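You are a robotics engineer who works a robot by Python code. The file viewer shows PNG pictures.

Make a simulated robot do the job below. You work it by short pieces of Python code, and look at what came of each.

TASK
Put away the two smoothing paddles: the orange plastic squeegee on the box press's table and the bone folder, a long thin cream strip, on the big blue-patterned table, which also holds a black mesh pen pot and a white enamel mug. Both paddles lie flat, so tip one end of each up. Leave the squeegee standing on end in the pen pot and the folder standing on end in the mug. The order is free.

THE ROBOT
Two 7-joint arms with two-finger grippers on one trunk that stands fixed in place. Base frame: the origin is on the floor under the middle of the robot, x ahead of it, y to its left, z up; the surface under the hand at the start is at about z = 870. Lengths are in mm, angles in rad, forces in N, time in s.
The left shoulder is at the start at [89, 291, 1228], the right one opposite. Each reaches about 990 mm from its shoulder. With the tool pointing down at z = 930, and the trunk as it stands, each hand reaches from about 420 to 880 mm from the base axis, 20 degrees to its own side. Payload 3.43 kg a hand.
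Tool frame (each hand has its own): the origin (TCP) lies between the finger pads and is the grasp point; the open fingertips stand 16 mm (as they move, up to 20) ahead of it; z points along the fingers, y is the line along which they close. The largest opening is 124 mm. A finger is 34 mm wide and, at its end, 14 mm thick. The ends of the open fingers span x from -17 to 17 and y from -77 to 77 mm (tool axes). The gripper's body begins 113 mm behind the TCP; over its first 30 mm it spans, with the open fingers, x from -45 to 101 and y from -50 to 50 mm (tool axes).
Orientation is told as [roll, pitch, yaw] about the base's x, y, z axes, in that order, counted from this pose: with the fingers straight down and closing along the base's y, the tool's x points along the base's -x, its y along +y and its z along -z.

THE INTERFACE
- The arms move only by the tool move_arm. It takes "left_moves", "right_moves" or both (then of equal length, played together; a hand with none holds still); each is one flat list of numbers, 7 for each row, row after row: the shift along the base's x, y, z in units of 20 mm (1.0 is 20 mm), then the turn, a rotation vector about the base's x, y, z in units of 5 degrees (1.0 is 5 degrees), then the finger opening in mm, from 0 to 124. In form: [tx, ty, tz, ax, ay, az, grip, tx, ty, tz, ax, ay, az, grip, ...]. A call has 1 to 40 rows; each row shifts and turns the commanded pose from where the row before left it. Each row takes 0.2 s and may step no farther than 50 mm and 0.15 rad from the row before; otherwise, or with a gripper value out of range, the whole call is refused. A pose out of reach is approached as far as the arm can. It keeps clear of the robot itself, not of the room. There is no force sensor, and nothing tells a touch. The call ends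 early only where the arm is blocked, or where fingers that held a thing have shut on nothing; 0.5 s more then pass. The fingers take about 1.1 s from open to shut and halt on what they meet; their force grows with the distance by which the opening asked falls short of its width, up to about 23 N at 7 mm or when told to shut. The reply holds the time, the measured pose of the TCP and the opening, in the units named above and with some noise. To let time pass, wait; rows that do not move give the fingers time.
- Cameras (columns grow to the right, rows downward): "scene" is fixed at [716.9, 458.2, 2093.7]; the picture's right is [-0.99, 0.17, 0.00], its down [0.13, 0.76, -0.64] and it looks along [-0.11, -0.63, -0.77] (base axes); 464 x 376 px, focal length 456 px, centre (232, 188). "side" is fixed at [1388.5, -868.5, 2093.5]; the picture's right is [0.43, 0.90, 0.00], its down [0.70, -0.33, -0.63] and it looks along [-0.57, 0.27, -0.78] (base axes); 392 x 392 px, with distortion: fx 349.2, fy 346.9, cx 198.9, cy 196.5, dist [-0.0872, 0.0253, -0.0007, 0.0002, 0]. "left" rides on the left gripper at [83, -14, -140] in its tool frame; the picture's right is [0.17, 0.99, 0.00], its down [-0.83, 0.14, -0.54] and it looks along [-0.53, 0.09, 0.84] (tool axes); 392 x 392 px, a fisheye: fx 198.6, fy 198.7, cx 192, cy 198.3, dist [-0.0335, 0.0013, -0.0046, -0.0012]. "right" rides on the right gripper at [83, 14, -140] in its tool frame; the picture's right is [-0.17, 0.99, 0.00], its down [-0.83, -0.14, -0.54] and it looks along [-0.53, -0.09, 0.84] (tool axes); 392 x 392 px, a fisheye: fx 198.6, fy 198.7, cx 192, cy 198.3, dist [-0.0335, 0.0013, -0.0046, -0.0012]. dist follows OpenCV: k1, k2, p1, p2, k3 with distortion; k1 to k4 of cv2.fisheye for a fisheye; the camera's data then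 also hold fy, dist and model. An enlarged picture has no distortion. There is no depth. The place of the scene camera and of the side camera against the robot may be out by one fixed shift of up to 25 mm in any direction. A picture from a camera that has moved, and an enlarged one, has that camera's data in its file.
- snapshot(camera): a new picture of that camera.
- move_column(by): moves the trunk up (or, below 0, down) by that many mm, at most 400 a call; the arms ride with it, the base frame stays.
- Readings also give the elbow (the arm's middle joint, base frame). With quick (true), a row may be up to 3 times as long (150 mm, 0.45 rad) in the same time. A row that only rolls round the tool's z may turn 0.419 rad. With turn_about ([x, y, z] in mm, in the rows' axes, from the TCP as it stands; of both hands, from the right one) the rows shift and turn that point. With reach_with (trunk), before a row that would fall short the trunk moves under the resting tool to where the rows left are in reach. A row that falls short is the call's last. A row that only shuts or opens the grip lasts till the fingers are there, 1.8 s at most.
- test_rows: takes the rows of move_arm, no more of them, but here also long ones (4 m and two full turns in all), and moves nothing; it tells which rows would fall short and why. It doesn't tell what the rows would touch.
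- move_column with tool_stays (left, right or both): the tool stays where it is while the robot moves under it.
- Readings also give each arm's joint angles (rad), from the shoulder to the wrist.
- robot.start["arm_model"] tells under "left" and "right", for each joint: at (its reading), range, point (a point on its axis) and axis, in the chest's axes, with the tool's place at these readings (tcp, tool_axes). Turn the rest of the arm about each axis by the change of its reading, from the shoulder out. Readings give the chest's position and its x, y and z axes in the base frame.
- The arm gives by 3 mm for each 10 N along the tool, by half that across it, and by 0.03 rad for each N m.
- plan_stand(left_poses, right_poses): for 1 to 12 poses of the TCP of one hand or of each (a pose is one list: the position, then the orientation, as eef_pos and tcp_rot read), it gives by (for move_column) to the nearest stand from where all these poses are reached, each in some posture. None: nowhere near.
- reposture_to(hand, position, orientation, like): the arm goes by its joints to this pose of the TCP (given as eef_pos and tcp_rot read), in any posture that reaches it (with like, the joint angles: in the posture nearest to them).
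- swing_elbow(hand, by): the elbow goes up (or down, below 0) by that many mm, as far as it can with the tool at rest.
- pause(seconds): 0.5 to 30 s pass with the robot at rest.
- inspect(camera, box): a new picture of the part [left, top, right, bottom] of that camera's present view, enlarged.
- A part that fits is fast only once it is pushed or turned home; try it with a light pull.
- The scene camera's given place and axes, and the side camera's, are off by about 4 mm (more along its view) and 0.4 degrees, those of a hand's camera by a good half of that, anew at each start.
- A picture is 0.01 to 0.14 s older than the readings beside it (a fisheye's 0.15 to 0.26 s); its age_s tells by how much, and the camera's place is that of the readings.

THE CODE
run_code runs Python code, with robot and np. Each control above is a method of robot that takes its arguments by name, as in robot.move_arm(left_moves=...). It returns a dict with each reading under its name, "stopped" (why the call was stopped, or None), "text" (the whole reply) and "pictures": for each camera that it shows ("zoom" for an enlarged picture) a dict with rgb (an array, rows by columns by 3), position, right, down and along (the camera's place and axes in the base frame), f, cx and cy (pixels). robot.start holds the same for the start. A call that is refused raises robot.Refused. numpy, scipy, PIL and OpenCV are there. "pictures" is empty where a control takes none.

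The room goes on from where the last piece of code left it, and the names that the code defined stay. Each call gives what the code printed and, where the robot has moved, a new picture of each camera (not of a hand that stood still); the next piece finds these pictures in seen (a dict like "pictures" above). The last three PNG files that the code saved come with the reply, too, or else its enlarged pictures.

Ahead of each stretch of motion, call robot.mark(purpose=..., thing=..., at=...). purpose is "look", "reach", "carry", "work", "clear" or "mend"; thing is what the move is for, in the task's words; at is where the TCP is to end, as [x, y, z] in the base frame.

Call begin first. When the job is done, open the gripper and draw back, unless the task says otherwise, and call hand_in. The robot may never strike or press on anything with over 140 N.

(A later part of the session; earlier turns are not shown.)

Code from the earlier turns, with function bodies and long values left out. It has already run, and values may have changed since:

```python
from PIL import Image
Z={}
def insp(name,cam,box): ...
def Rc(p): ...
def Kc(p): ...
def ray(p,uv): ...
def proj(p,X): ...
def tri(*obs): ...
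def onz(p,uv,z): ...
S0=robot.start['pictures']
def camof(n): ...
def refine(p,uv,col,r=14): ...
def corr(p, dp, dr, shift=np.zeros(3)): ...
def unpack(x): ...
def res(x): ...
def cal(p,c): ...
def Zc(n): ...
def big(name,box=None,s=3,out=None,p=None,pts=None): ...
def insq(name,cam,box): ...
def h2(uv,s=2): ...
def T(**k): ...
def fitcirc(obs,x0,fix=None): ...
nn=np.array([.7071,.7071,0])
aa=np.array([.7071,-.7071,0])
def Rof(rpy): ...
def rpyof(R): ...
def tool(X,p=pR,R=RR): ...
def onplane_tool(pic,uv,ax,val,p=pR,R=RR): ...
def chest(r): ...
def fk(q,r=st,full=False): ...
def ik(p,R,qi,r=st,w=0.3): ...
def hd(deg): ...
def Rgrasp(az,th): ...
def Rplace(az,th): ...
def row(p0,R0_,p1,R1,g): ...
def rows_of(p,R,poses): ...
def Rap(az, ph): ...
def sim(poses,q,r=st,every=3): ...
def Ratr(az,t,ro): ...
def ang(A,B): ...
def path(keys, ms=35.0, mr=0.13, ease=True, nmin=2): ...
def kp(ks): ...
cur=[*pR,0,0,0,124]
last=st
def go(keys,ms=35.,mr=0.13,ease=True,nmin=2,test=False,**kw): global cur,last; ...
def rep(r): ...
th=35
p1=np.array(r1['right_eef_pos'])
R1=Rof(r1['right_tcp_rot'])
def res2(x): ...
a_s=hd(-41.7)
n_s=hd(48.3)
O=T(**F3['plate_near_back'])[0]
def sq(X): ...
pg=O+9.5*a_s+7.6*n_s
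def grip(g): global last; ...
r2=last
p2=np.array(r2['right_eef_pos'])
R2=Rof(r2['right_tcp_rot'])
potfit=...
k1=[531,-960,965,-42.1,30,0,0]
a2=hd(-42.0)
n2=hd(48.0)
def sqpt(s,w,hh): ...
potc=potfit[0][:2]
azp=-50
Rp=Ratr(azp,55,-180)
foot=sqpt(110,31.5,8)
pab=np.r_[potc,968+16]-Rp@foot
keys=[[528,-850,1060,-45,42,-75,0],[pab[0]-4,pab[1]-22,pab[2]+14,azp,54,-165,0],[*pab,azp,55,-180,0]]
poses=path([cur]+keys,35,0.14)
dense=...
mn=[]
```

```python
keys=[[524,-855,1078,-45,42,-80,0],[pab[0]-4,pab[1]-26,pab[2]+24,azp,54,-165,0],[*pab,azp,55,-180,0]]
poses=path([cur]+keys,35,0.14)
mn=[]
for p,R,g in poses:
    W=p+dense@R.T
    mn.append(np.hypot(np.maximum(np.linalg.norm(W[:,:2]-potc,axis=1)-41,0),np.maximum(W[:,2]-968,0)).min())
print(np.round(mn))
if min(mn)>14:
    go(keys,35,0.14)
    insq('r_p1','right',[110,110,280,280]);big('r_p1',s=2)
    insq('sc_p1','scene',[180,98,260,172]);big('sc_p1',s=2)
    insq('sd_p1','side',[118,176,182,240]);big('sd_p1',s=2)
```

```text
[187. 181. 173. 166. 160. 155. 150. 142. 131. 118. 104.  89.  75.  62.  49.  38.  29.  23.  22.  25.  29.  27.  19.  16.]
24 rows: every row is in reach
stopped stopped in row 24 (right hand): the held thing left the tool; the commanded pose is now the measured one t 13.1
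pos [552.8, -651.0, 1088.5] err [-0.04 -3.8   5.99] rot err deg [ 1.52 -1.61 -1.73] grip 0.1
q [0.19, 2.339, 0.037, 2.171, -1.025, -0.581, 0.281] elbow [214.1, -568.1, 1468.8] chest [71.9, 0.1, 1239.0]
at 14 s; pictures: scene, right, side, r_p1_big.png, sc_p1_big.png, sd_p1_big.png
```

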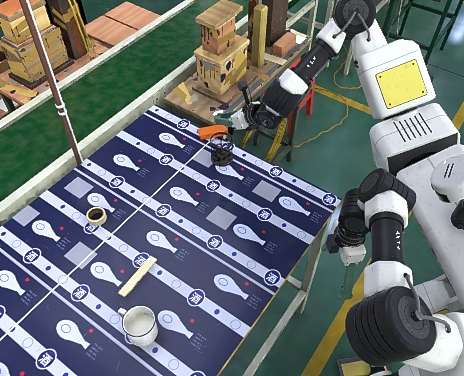

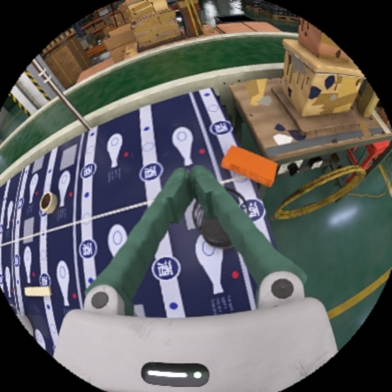

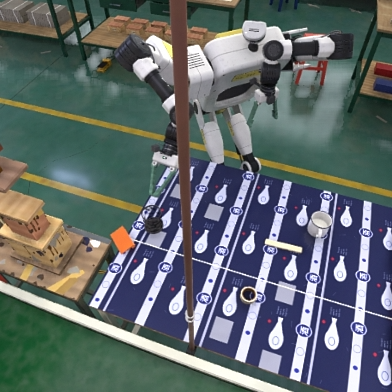

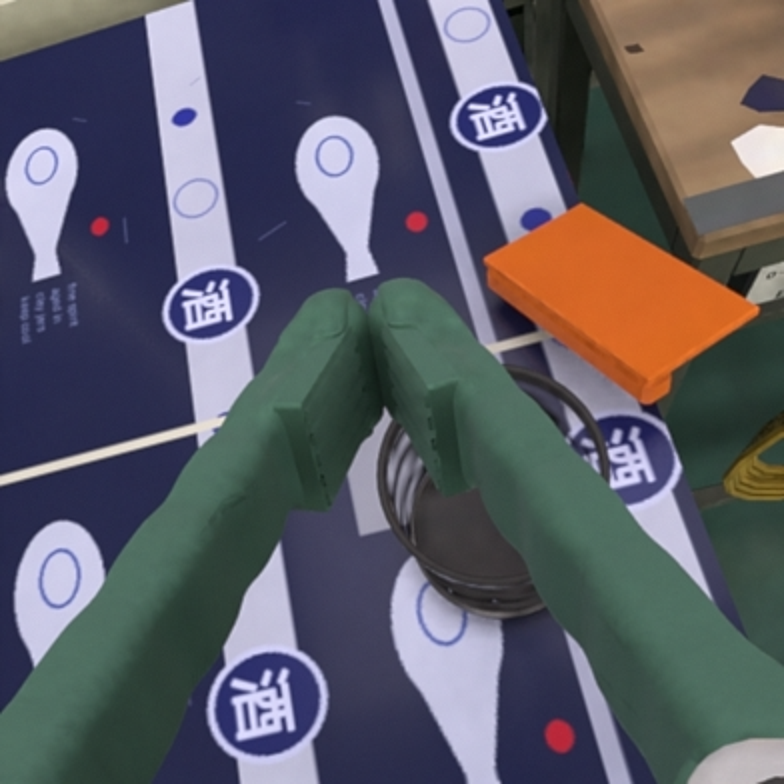

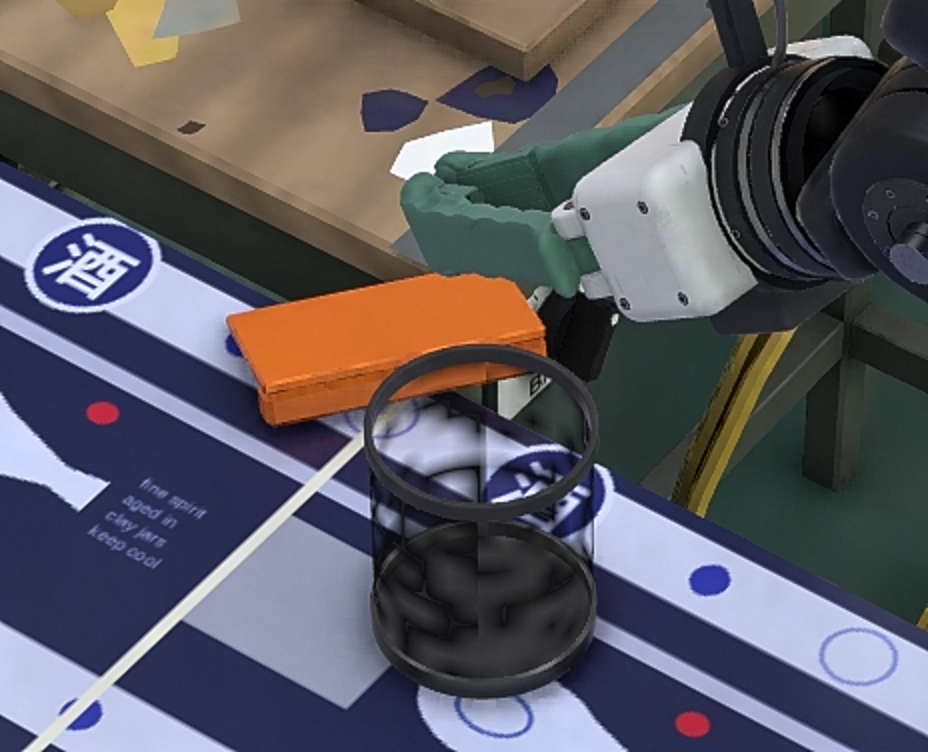

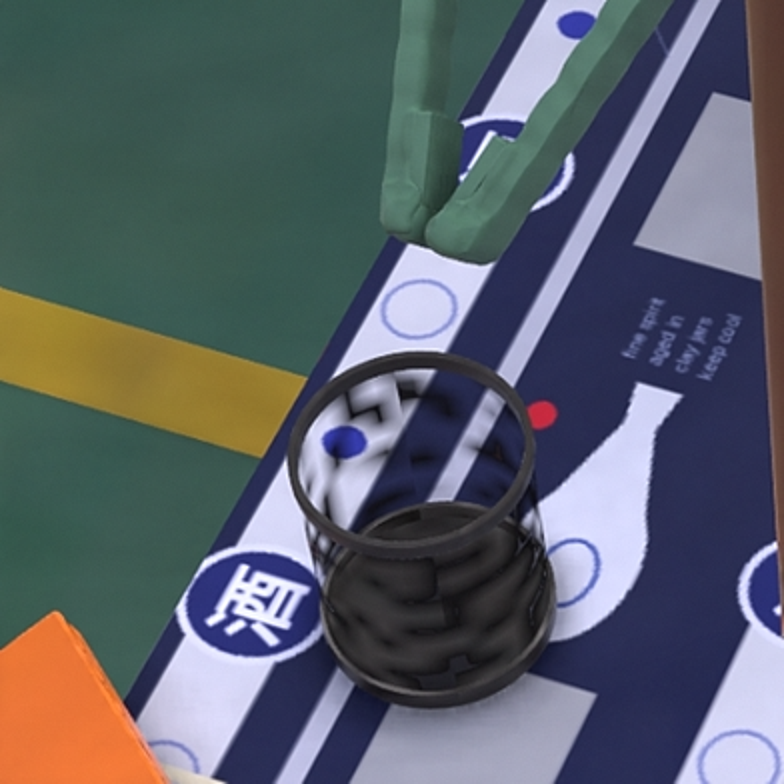

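```python
insq('r_m1','right',[212,130,288,206]);big('r_m1',s=2)
insq('sc_m1','scene',[192,116,234,150]);big('sc_m1',s=2)
insq('sd_m1','side',[104,220,144,260]);big('sd_m1',s=2)
```

```text
at 14 s; pictures: r_m1_big.png, sc_m1_big.png, sd_m1_big.png
```

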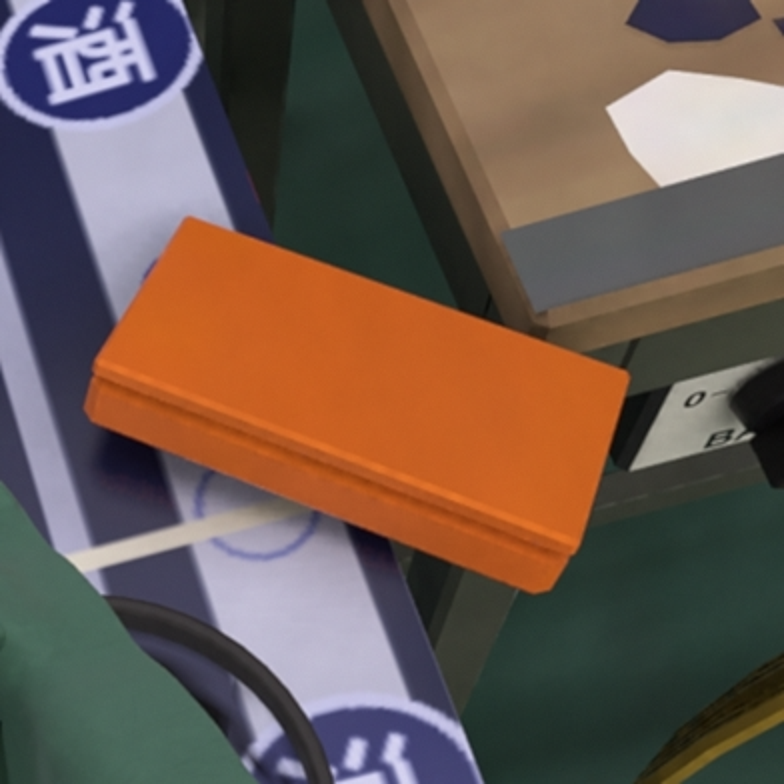

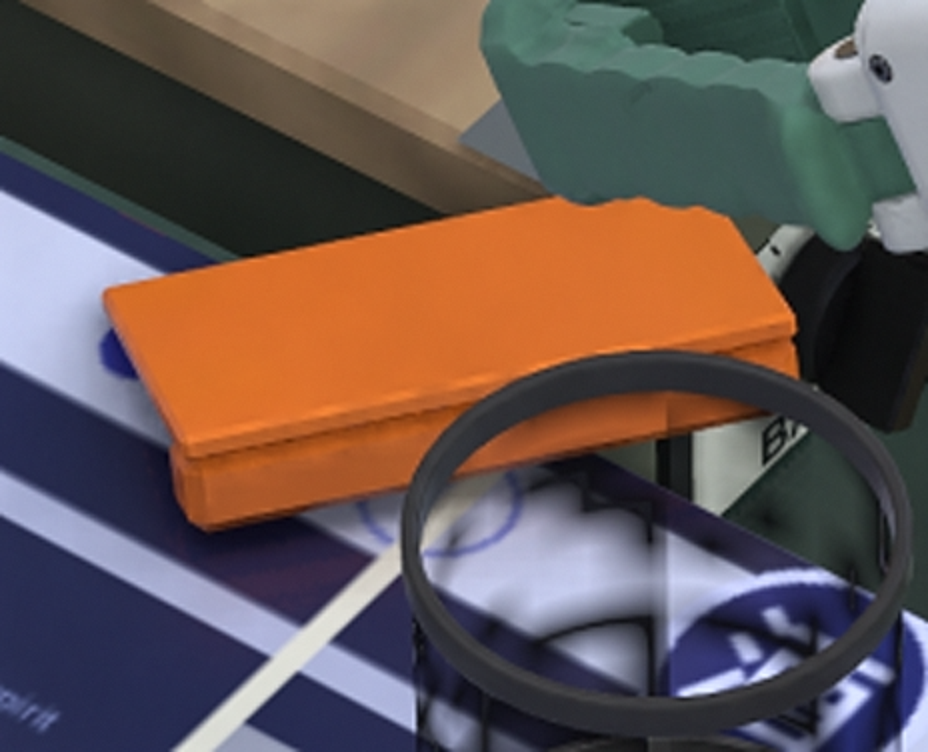

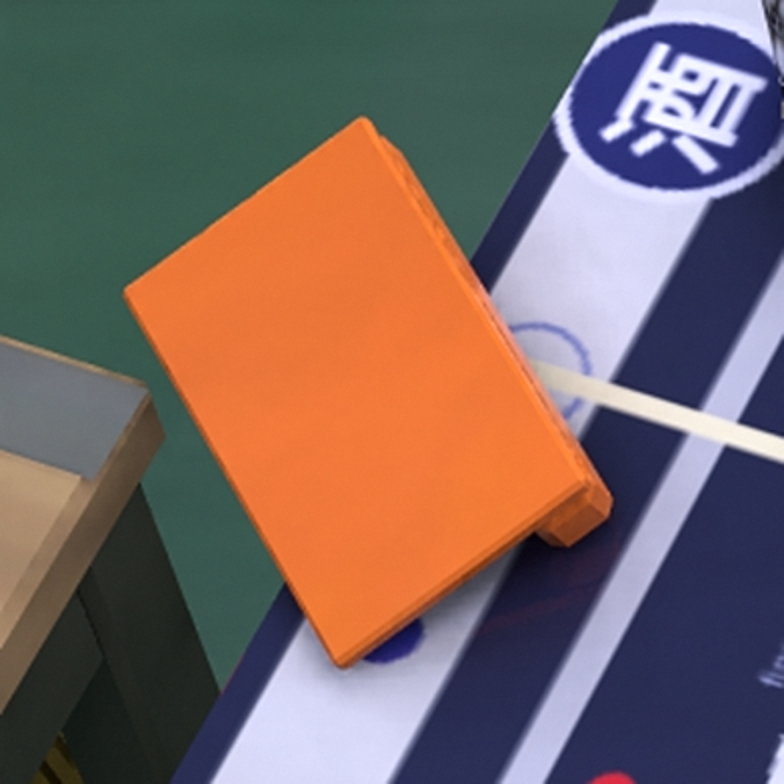

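```python
M={}
M['bar_in']=T(r_m1=(95,365),sc_m1=(187,446),sd_m1=(587,480))
M['bar_out']=T(r_m1=(578,543),sc_m1=(793,318),sd_m1=(364,117))
M['bl_in']=T(r_m1=(188,216),sc_m1=(105,290),sd_m1=(338,659))
M['bl_out']=T(r_m1=(630,373),sd_m1=(124,291))
for k,v in M.items(): print(k,v)
m={k:v[0] for k,v in M.items()}
ax=(m['bar_in']-m['bar_out']+m['bl_in']-m['bl_out'])/2;wd=(m['bl_in']-m['bar_in']+m['bl_out']-m['bar_out'])/2
print(ax,np.linalg.norm(ax),wd,np.linalg.norm(wd),ax@wd/np.linalg.norm(ax)/np.linalg.norm(wd))
for n,uv in [('r_m1',(405,580)),('r_m1',(484,780)),('r_m1',(270,230)),('sd_m1',(612,5)),('sd_m1',(175,780)),('sc_m1',(5,152))]:
    X=onz(Zc(n),h2(uv),870.8);print('edge',X,X@nn)
print('pot',fitcirc({'sc_p1':[(482,353),(368,428),(595,428),(482,512)],'sd_p1':[(420,360),(294,460),(532,452),(405,548)],'r_p1':[(382,470),(604,470),(520,374),(480,585)]},[545,-675,965,40]))
print('spots',T(r_m1=(606,107),sc_sq2=(802,682),sd_sq2=(744,65)),T(r_p1=(559,736),sc_p1=(692,724),sd_pot2=(579,204)))
print(last['right_eef_pos'],last['right_tcp_rot'])
insq('sc_m2','scene',[170,80,290,190]);big('sc_m2',s=2)
insq('r_m2','right',[200,90,340,230]);big('r_m2',s=2)
```

```text
bar_in (array([ 612.22, -787.31,  893.5 ]), [3.4, 2.0, 1.7])
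bar_out (array([ 503.71, -799.63,  892.22]), [1.5, 1.5, 0.1])
bl_in (array([ 619.57, -845.75,  875.48]), [1.7, 1.1, 0.8])
bl_out (array([ 509.59, -858.07,  868.86]), [1.9, 1.9])
[109.25  12.32   3.95] 110.00968411808024 [  6.62 -58.44 -20.69] 62.347868315687144 -0.01149130232647409
edge [ 531.06 -785.21  870.8 ] -179.71556225734477
edge [ 496.37 -750.8   870.8 ] -179.90476422708394
edge [ 600.76 -855.41  870.8 ] -180.0622081838347
edge [ 482.8  -739.38  870.8 ] -181.42809808020502
edge [ 629.39 -883.6   870.8 ] -179.74894969592495
edge [ 633.36 -887.97  870.8 ] -180.0328237010915
pot (array([ 547.14, -676.38,  965.15,   39.29]), np.float64(0.9095771352490303))
spots (array([ 545.91, -921.99,  870.07]), [0.4, 0.4, 0.2]) (array([ 482.17, -613.19,  871.79]), [0.6, 0.4, 0.8])
[552.8, -651.0, 1088.5] [-0.067, 0.956, 2.184]
at 14 s; pictures: sc_m2_big.png, r_m2_big.png
```

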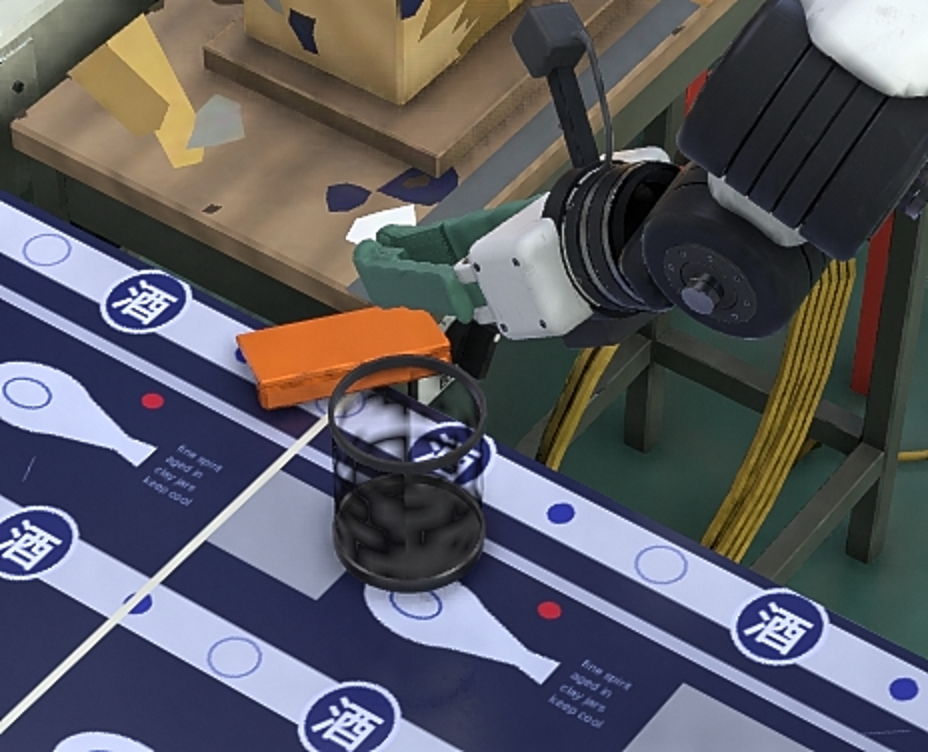

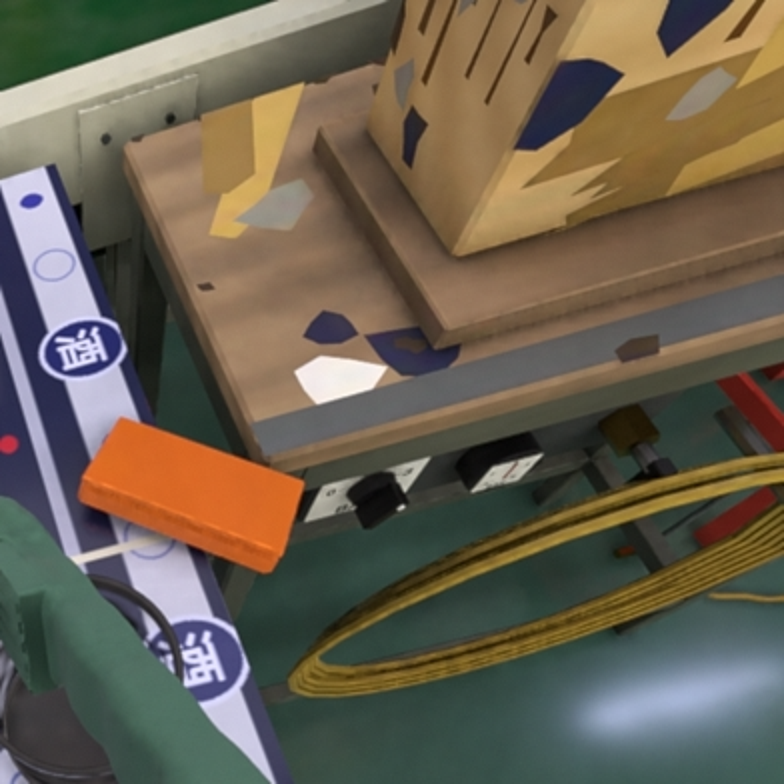

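```python
for k in range(2):
    r=robot.inspect(camera='side',box=[104,220,144,260]);p=r['pictures']['zoom']
    a=Z['sd_m1']['rgb'].astype(float);b=p['rgb'].astype(float)
    ma=(a[...,0]-a[...,2])>110;mb=(b[...,0]-b[...,2])>110
    print(r.get('time'),p['age_s'],ma.sum(),mb.sum(),(ma^mb).sum())
insq('sc_h','scene',[225,85,305,175]);big('sc_h',s=2)
insq('sd_h','side',[85,225,135,275]);big('sd_h',s=2)
insq('r_h','right',[255,130,375,250]);big('r_h',s=2)
```

```text
None 0.041 34290 34290 24
None 0.041 34290 34295 23
at 14 s; pictures: sc_h_big.png, sd_h_big.png, r_h_big.png
```

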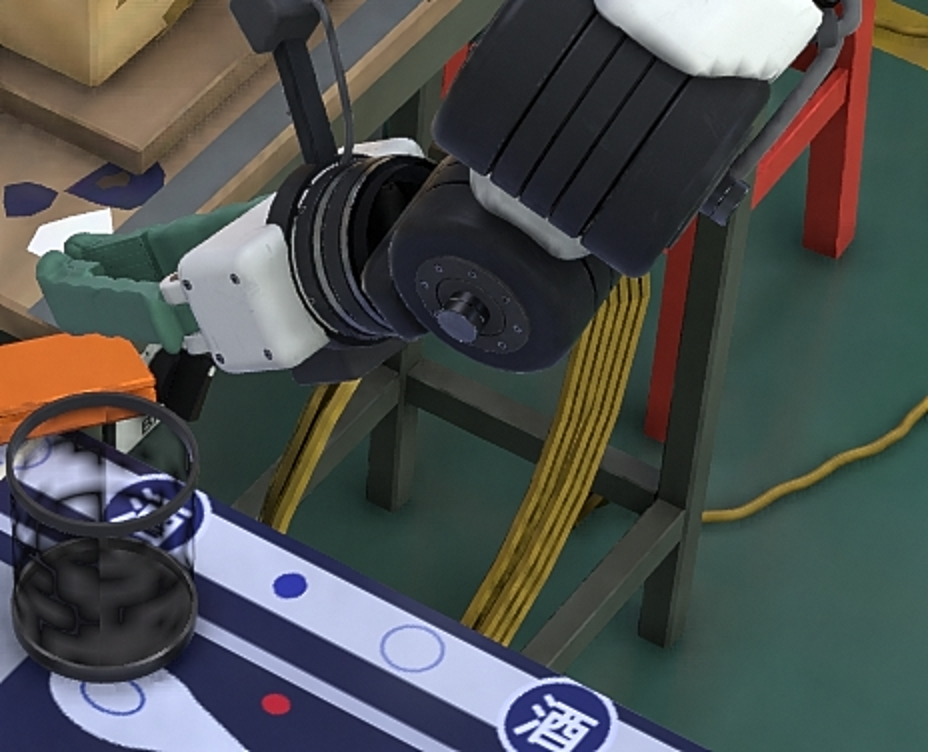

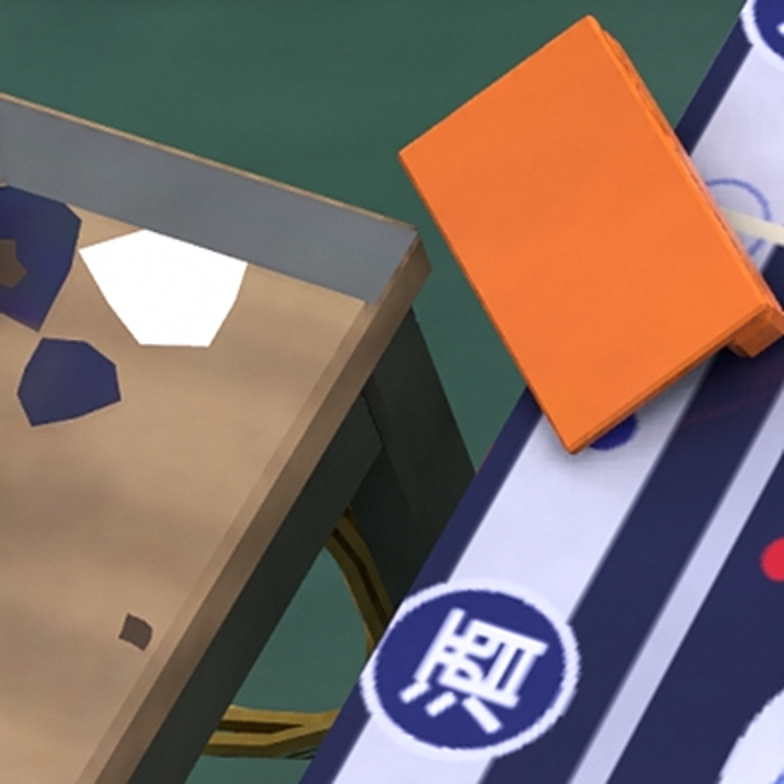

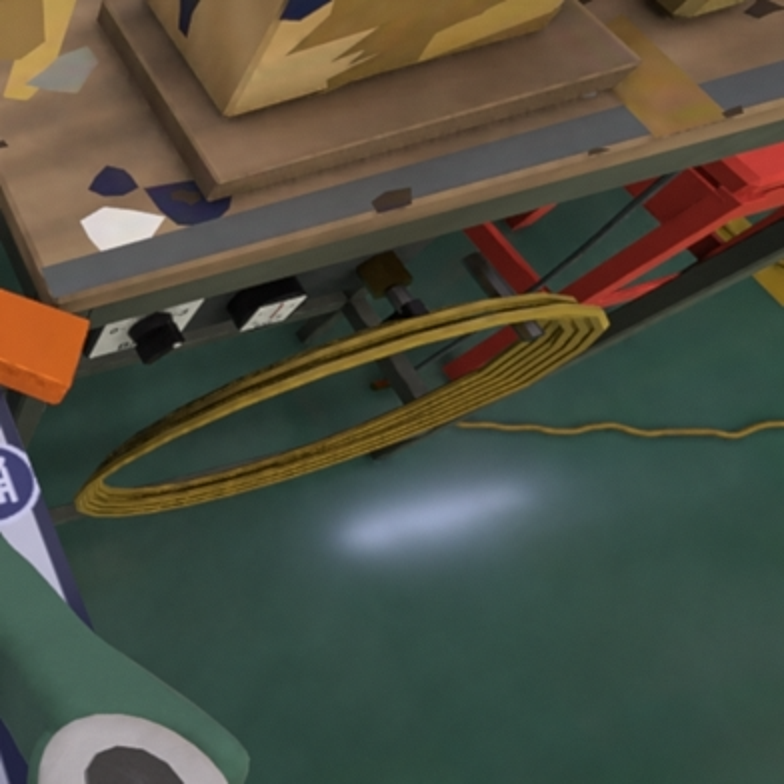

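```python
big('x',box=(0,90,130,220),s=6,out='r0_h',p=S0['right'])
insq('r_m3','right',[212,130,288,206]);big('r_m3',s=3)
insq('sd_m3','side',[104,220,144,260]);big('sd_m3',s=3)
```

```text
at 14 s; pictures: r0_h.png, r_m3_big.png, sd_m3_big.png
```

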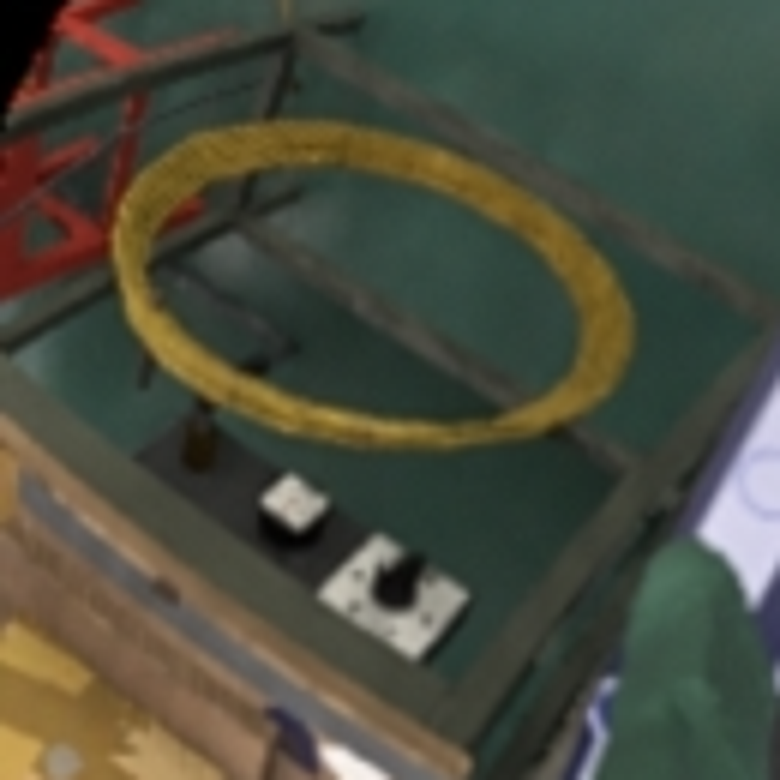

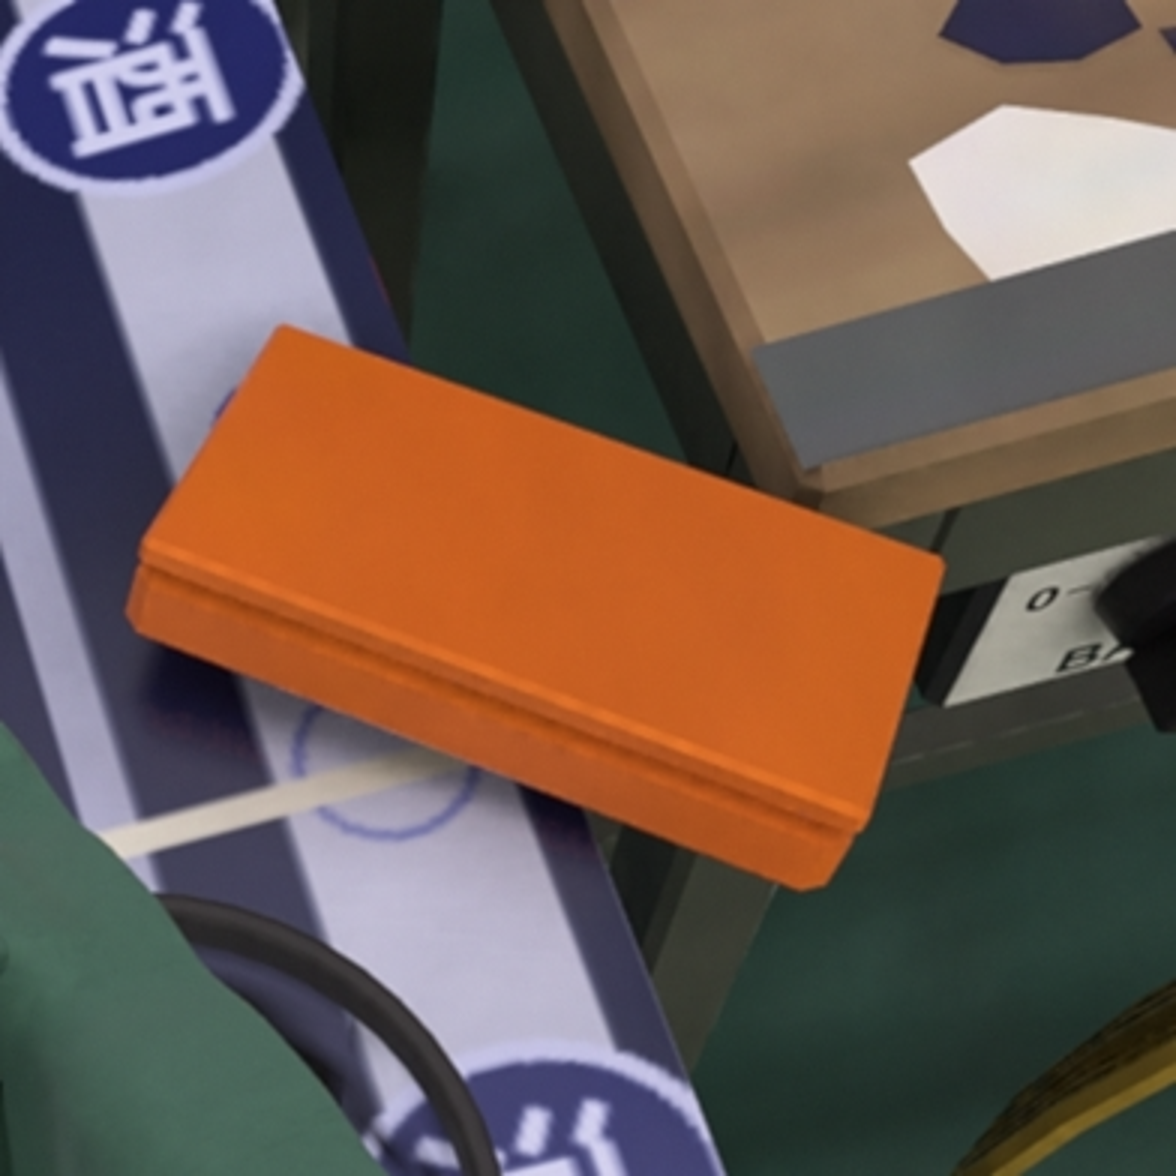

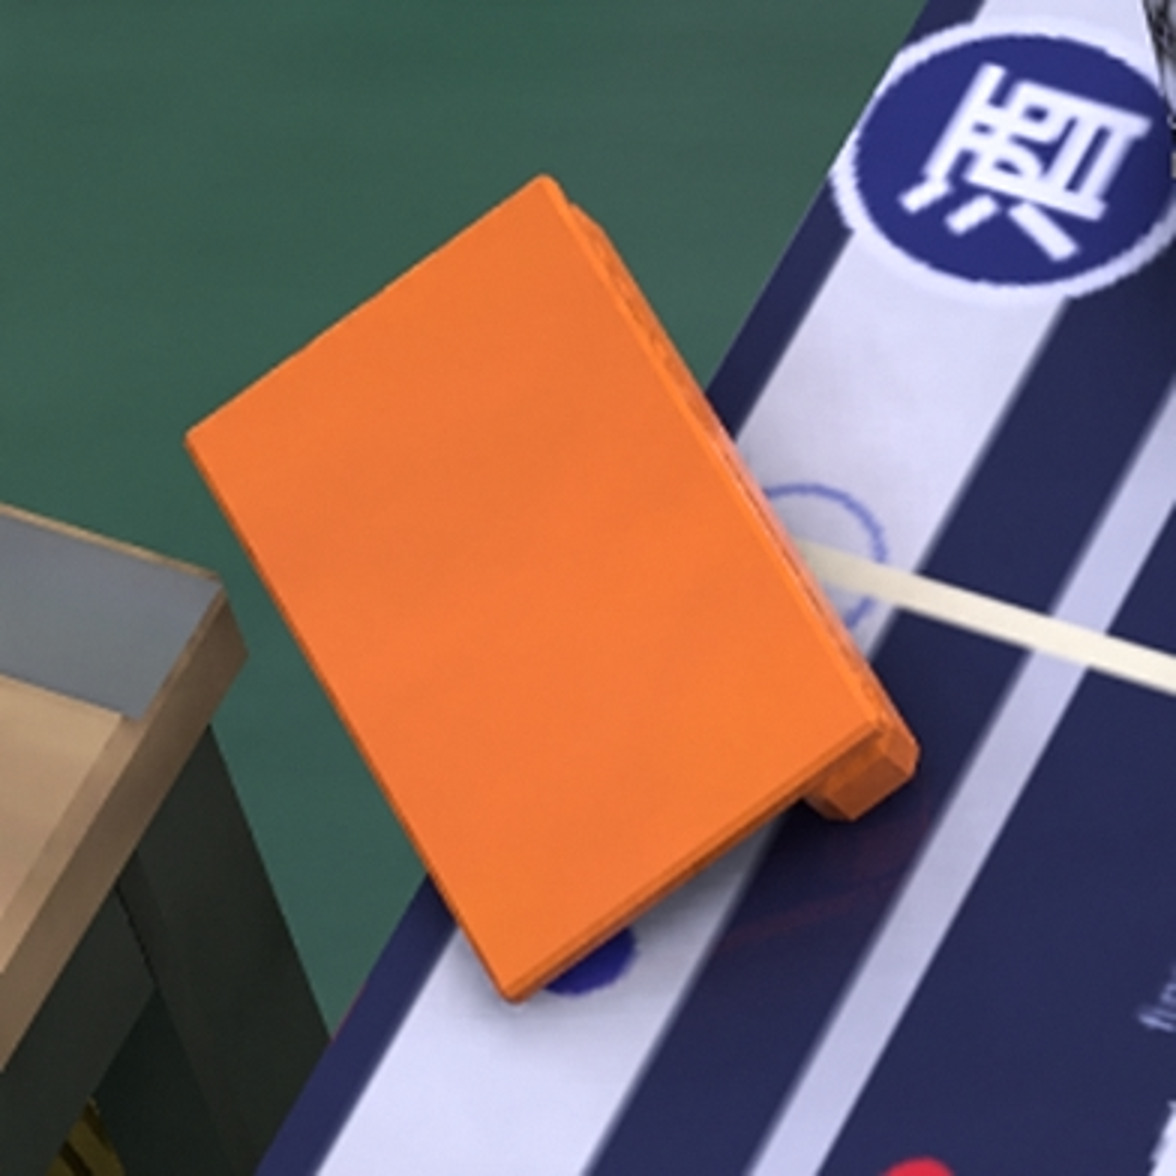

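```python
r0=cal(S0['right'],'right')
def u6(uv): return ((uv[0]+.5)/6-.5,90+(uv[1]+.5)/6-.5)
for nm,a,b in [('hook tip',(155,298),(535,332)),('gauge',(297,503),(278,311)),('knob',(412,565),(165,345)),('valve',(200,445),(385,275)),('nozzle',(292,348),(415,400))]:
    X,e=tri((r0,u6(a)),(Zc('r_h'),h2(b)));print(nm,X,e,X@aa)
X,e=T(sd_h=(416,231),r_m1=(537,311));print('press corner',X,e)
def on_a(p,uv,val):
    o,d=ray(p,uv);return o+d*(val-o@aa)/(d@aa)
for uv in [(150,190),(100,195),(30,260)]: print('hose',on_a(Zc('sc_g'),h2(uv),925))
M={}
M['bar_in']=T(sc_m1=(187,446),sd_m1=(587,480))
M['bar_out']=T(sc_m1=(793,318),sd_m1=(364,117))
M['bl_in']=T(sc_m1=(105,290),sd_m1=(338,659))
for k,v in M.items(): print(k,v)
m={k:v[0] for k,v in M.items()}
ax=m['bar_in']-m['bar_out'];wd=m['bl_in']-m['bar_in']
print(ax,np.linalg.norm(ax),wd,np.linalg.norm(wd),ax@wd/np.linalg.norm(ax)/np.linalg.norm(wd))
print('bl_out',m['bar_out']+wd,proj(Zc('sd_m1'),m['bar_out']+wd)*2,Z['sc_m1']['age_s'],Z['r_m1']['age_s'])
pc=np.array(last['right_eef_pos']);Rc_=Rof(last['right_tcp_rot'])
def atr(R,ref=-180):
    z=R[:,2];az=np.degrees(np.arctan2(z[1],z[0]));t=np.degrees(np.arccos(-z[2]))
    D=Rgrasp(az,t).T@R;ro=np.degrees(np.arctan2(D[1,0],D[0,0]));ro+=360*np.round((ref-ro)/360);return [az,t,ro]
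cur=[*pc,*atr(Rc_),0];print(cur)
e1=ax/np.linalg.norm(ax);e2=wd-(wd@e1)*e1;e2/=np.linalg.norm(e2);e3=np.cross(e1,e2)
print(e1,e2,e3)
Rm=np.stack([-e2,np.cross(e1,-e2),e1],1);om=atr(Rm,-250);print(om)
pm=m['bar_out']+10*e1+41*e2+2*e3;print(pm)
prem=pm-65*e1
keys=[[470,-740,1020,-25,70,-215,40],[*prem,*om,50],[*pm,*om,50]]
go(keys,test=True)
q=sim(path([cur]+keys),np.array(last['right_joint angles']),last)
```

```text
hook tip [  252.16 -1051.39   756.48] [0.2, 0.2] 921.7394599907971
gauge [ 402.14 -988.29  764.43] [2.7, 2.7] 983.1758147735645
knob [ 459.98 -929.46  756.87] [5.0, 5.0] 982.4701168177966
valve [  348.   -1053.49   761.61] [0.6, 0.6] 990.9944930740429
nozzle [ 313.83 -941.42  776.04] [9.0, 9.0] 887.5875760655007
press corner [ 535.31 -861.96  870.35] [0.4, 0.4]
hose [  234.89 -1073.27   766.98]
hose [  273.81 -1034.35   800.86]
hose [ 321.67 -986.49  804.09]
bar_in (array([ 612.29, -785.44,  892.78]), [0.3, 0.3])
bar_out (array([ 504.88, -799.64,  893.37]), [0.3, 0.3])
bl_in (array([ 620.05, -844.76,  875.56]), [0.4, 0.4])
[107.4   14.2   -0.59] 108.33931514348687 [  7.76 -59.32 -17.22] 62.253776119444844 0.00023733339345448855
bl_out [ 512.65 -858.96  876.15] [[124.66 287.66]] 0.053 0.217
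[np.float64(552.8), np.float64(-651.0), np.float64(1088.5), np.float64(-50.1702133935892), np.float64(54.86548301813777), np.float64(-177.293521753691), 0]
[ 0.99  0.13 -0.01] [ 0.12 -0.95 -0.28] [-0.04  0.27 -0.96]
[np.float64(7.530794413427887), np.float64(89.68691738380058), np.float64(-253.9415517695515)]
[ 519.82 -836.85  880.05]
20 rows: every row is in reach
0 [ 548. -655. 1087.] [ 0.22  2.32  0.01  2.19 -1.01 -0.61  0.22] 0.0 elb [ 205. -574. 1465.] wr [ 416. -502. 1226.]
3 [ 511. -684. 1069.] [ 0.57  2.16 -0.44  2.28 -0.62 -0.83 -0.51] 0.0 elb [ 115. -619. 1431.] wr [ 351. -544. 1191.]
6 [ 480. -718. 1041.] [ 0.81  2.13 -1.1   2.24  0.33 -0.74 -1.58] 0.0 elb [  58. -633. 1405.] wr [ 289. -601. 1140.]
9 [ 467. -754. 1005.] [ 0.8   2.   -1.39  2.03  0.83 -0.43 -2.13] 0.0 elb [  63. -654. 1359.] wr [ 249. -670. 1079.]
12 [ 461. -791.  958.] [ 0.75  1.78 -1.52  1.63  1.12 -0.11 -2.34] 0.0 elb [  81. -674. 1278.] wr [ 224. -752. 1002.]
15 [ 457. -831.  902.] [ 0.67  1.38 -1.54  0.82  1.43  0.16 -2.22] 0.0 elb [ 102. -663. 1126.] wr [ 212. -843.  915.]
18 [ 509. -839.  880.] [ 0.64  1.06 -0.72  0.42  1.09  0.92 -2.43] 0.0 elb [ 131. -616. 1025.] wr [ 266. -871.  881.]
19 [ 520. -837.  880.] [ 0.67  1.06 -0.74  0.43  1.07  0.91 -2.45] 0.0 elb [ 137. -616. 1026.] wr [ 277. -869.  881.]
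at 14 s; pictures: scene, side
```

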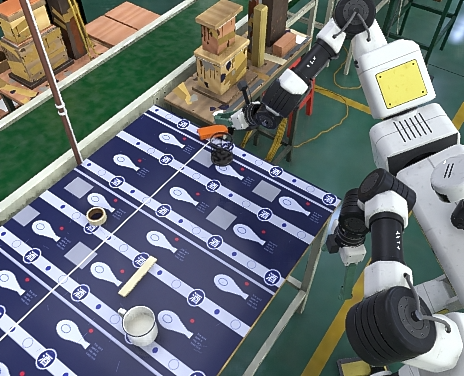

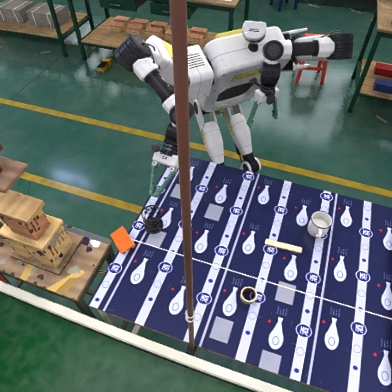

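```python
insq('sc_pot3','scene',[200,128,244,170]);insq('sd_pot3','side',[134,200,172,238])
for a,b in [('sc_pot2','sc_pot3'),('sd_pot2','sd_pot3')]:
    A_=Z[a]['rgb'].mean(2);B_=Z[b]['rgb'].mean(2)
    im=np.clip(np.stack([A_,B_,B_],2)*1.4,0,255).astype(np.uint8)
    Image.fromarray(im).resize((im.shape[1]*2,im.shape[0]*2),Image.BICUBIC).save(b+'_d.png')
def gripper_pts(g):
    pts=[]
    for sg in (-1,1):
        for t in np.linspace(0,1,9):
            y=(1-t)*(g/2+7.5)+t*38;z=(1-t)*11+t*-104;w=18 if t==0 else 13
            pts+=[(x,sg*(y+dy),z+dz) for x in (-w,0,w) for dy in (-7.5,8) for dz in (-7,8)]
    pts+=[(x,y,z) for x in (-24,24) for y in (-52,0,52) for z in (-112,-135,-160)]
    pts+=[(50*np.cos(t),50*np.sin(t),z) for t in np.linspace(0,6.28,12) for z in (-115,-150,-190)]
    pts+=[(65*np.cos(t),65*np.sin(t),z) for t in np.linspace(0,6.28,12) for z in (-215,-245,-290)]
    pts+=[(x,y,z) for x in (75,110) for y in (-5,32) for z in (-130,-170)]
    return np.array(pts)
def boxd(Q,lo,hi): return np.linalg.norm(np.maximum(np.maximum(np.array(lo)-Q,Q-np.array(hi)),0),axis=1).min()
def clear(W):
    Q=np.stack([W@aa,W@nn,W[:,2]],1)
    return dict(table=boxd(Q,[440,-180,820],[1300,1500,871]),press=boxd(Q,[983,-900,700],[1260,-226,871]),stack=boxd(Q,[1058,-600,870],[1195,-352,1200]),hose=boxd(Q,[890,-650,300],[950,-220,810]),
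      pot=np.hypot(np.maximum(np.linalg.norm(W[:,:2]-potc,axis=1)-41,0),np.maximum(W[:,2]-968,0)).min())
pm=m['bar_out']+9*e1+40.5*e2+2*e3;prem=pm-55*e1
keys=[[470,-745,1015,-24,72,-218,28],[*(prem-14*e1+[0,4,16]),om[0]-2,om[1]-1,om[2]+2,42],[*prem,*om,42]]
for p,R,g in path([cur]+keys+[[*pm,*om,42]]):
    W=p+gripper_pts(g)@R.T;c=clear(W);L=(W-m['bar_out'])@np.stack([e1,e2,e3],1)
    c['sq']=min(boxd(L,[0,0,0],[110,63,4]),boxd(L,[0,0,0],[110,16,18]))
    print(p.round(0),{k:round(v) for k,v in c.items()})
```

```text
[ 548. -654. 1087.] {'table': 190, 'press': 266, 'stack': 317, 'hose': 284, 'pot': 93, 'sq': 209}
[ 539. -661. 1083.] {'table': 186, 'press': 258, 'stack': 309, 'hose': 276, 'pot': 89, 'sq': 202}
[ 526. -672. 1077.] {'table': 179, 'press': 245, 'stack': 296, 'hose': 264, 'pot': 82, 'sq': 191}
[ 514. -682. 1069.] {'table': 170, 'press': 233, 'stack': 285, 'hose': 253, 'pot': 73, 'sq': 180}
[ 504. -693. 1061.] {'table': 160, 'press': 221, 'stack': 274, 'hose': 242, 'pot': 63, 'sq': 168}
[ 494. -705. 1052.] {'table': 149, 'press': 209, 'stack': 261, 'hose': 230, 'pot': 52, 'sq': 157}
[ 485. -716. 1042.] {'table': 138, 'press': 197, 'stack': 247, 'hose': 215, 'pot': 43, 'sq': 145}
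[ 478. -728. 1031.] {'table': 126, 'press': 186, 'stack': 233, 'hose': 199, 'pot': 40, 'sq': 131}
[ 472. -740. 1020.] {'table': 113, 'press': 173, 'stack': 220, 'hose': 182, 'pot': 41, 'sq': 115}
[ 468. -752. 1008.] {'table': 100, 'press': 158, 'stack': 207, 'hose': 166, 'pot': 41, 'sq': 98}
[ 464. -766.  996.] {'table': 89, 'press': 141, 'stack': 193, 'hose': 150, 'pot': 43, 'sq': 81}
[ 460. -781.  983.] {'table': 80, 'press': 124, 'stack': 179, 'hose': 134, 'pot': 54, 'sq': 64}
[ 457. -796.  969.] {'table': 75, 'press': 107, 'stack': 166, 'hose': 118, 'pot': 69, 'sq': 50}
[ 455. -810.  953.] {'table': 69, 'press': 89, 'stack': 154, 'hose': 102, 'pot': 83, 'sq': 42}
[ 452. -824.  935.] {'table': 62, 'press': 73, 'stack': 143, 'hose': 84, 'pot': 97, 'sq': 38}
[ 451. -836.  914.] {'table': 61, 'press': 57, 'stack': 135, 'hose': 63, 'pot': 109, 'sq': 38}
[ 455. -843.  887.] {'table': 62, 'press': 45, 'stack': 131, 'hose': 34, 'pot': 114, 'sq': 36}
[ 486. -842.  880.] {'table': 40, 'press': 23, 'stack': 128, 'hose': 19, 'pot': 101, 'sq': 11}
[ 508. -839.  880.] {'table': 22, 'press': 10, 'stack': 132, 'hose': 14, 'pot': 92, 'sq': 9}
[ 519. -837.  880.] {'table': 13, 'press': 10, 'stack': 130, 'hose': 14, 'pot': 88, 'sq': 8}
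at 14 s; pictures: sc_pot3_d.png, sd_pot3_d.png
```

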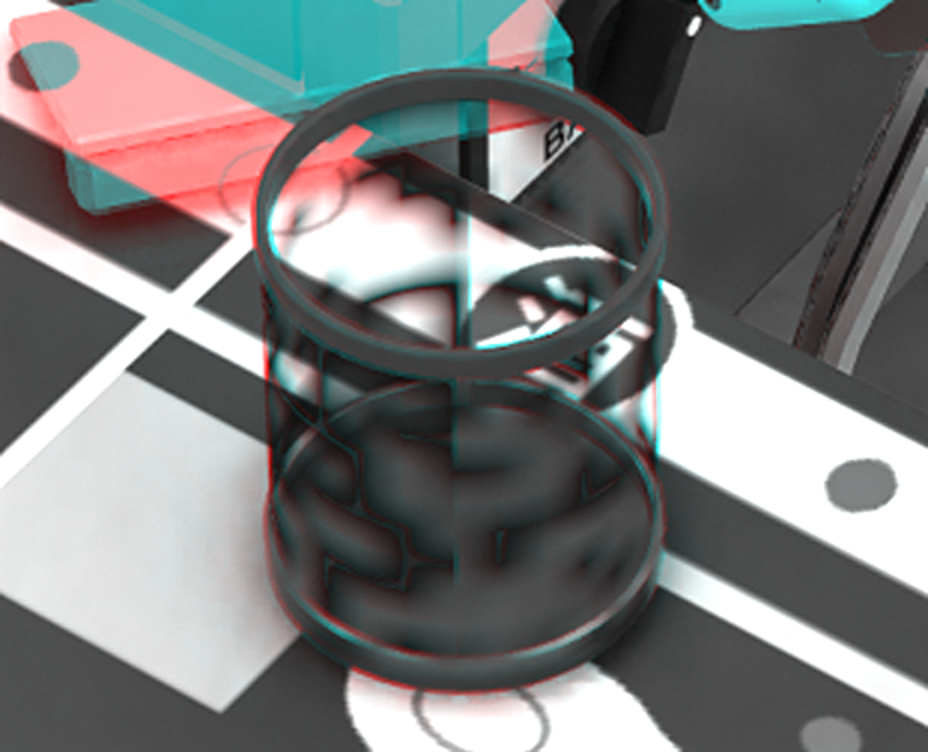

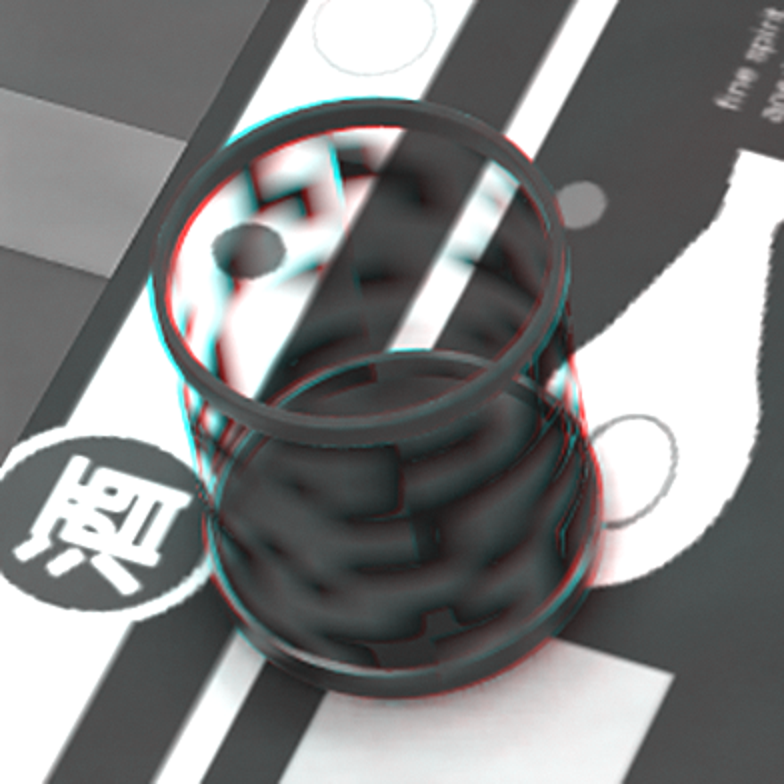

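```python
potc=np.array([547.0,-677.0])
cam_t=R1.T@(Z['r_g1']['position']-p1);camR=Rc(Z['r_g1'])@R1
def pose_from(p):
    R=Rc(p).T@camR;U,_,V=np.linalg.svd(R);R=U@V;return np.array(p['position'])-R@cam_t,R
pp,RRn=pose_from(Z['r_m3']);print(pp,atr(RRn))
assert np.linalg.norm(pp-np.array(cur[:3]))<4
keys=[[468,-752,1020,-24,72,-218,28],[*(prem-8*e1+[0,5,22]),om[0]-2,om[1]-1,om[2]+2,42],[*prem,*om,42]]
robot.mark(purpose='mend',thing='orange plastic squeegee',at=[float(v) for v in pm])
go(keys,32,0.12)
insq('r_n1','right',[130,110,270,250]);big('r_n1',s=2)
insq('sc_n1','scene',[192,104,262,160]);big('sc_n1',s=2)
insq('sd_n1','side',[90,205,146,261]);big('sd_n1',s=2)
```

```text
[ 553.47 -651.11 1089.43] [np.float64(-49.924281463170324), np.float64(54.960362548385866), np.float64(-177.08446128278666)]
19 rows: every row is in reach
stopped None t 18.9
pos [464.8, -843.6, 880.6] err [0.56 0.12 0.1 ] rot err deg [-0.04  0.17 -0.24] grip 42.7
q [0.59, 1.023, -0.642, 0.311, 1.234, 1.0, -2.286] elbow [122.3, -609.9, 1012.1] chest [71.5, 0.3, 1239.1]
at 19 s; pictures: scene, right, side, r_n1_big.png, sc_n1_big.png, sd_n1_big.png
```

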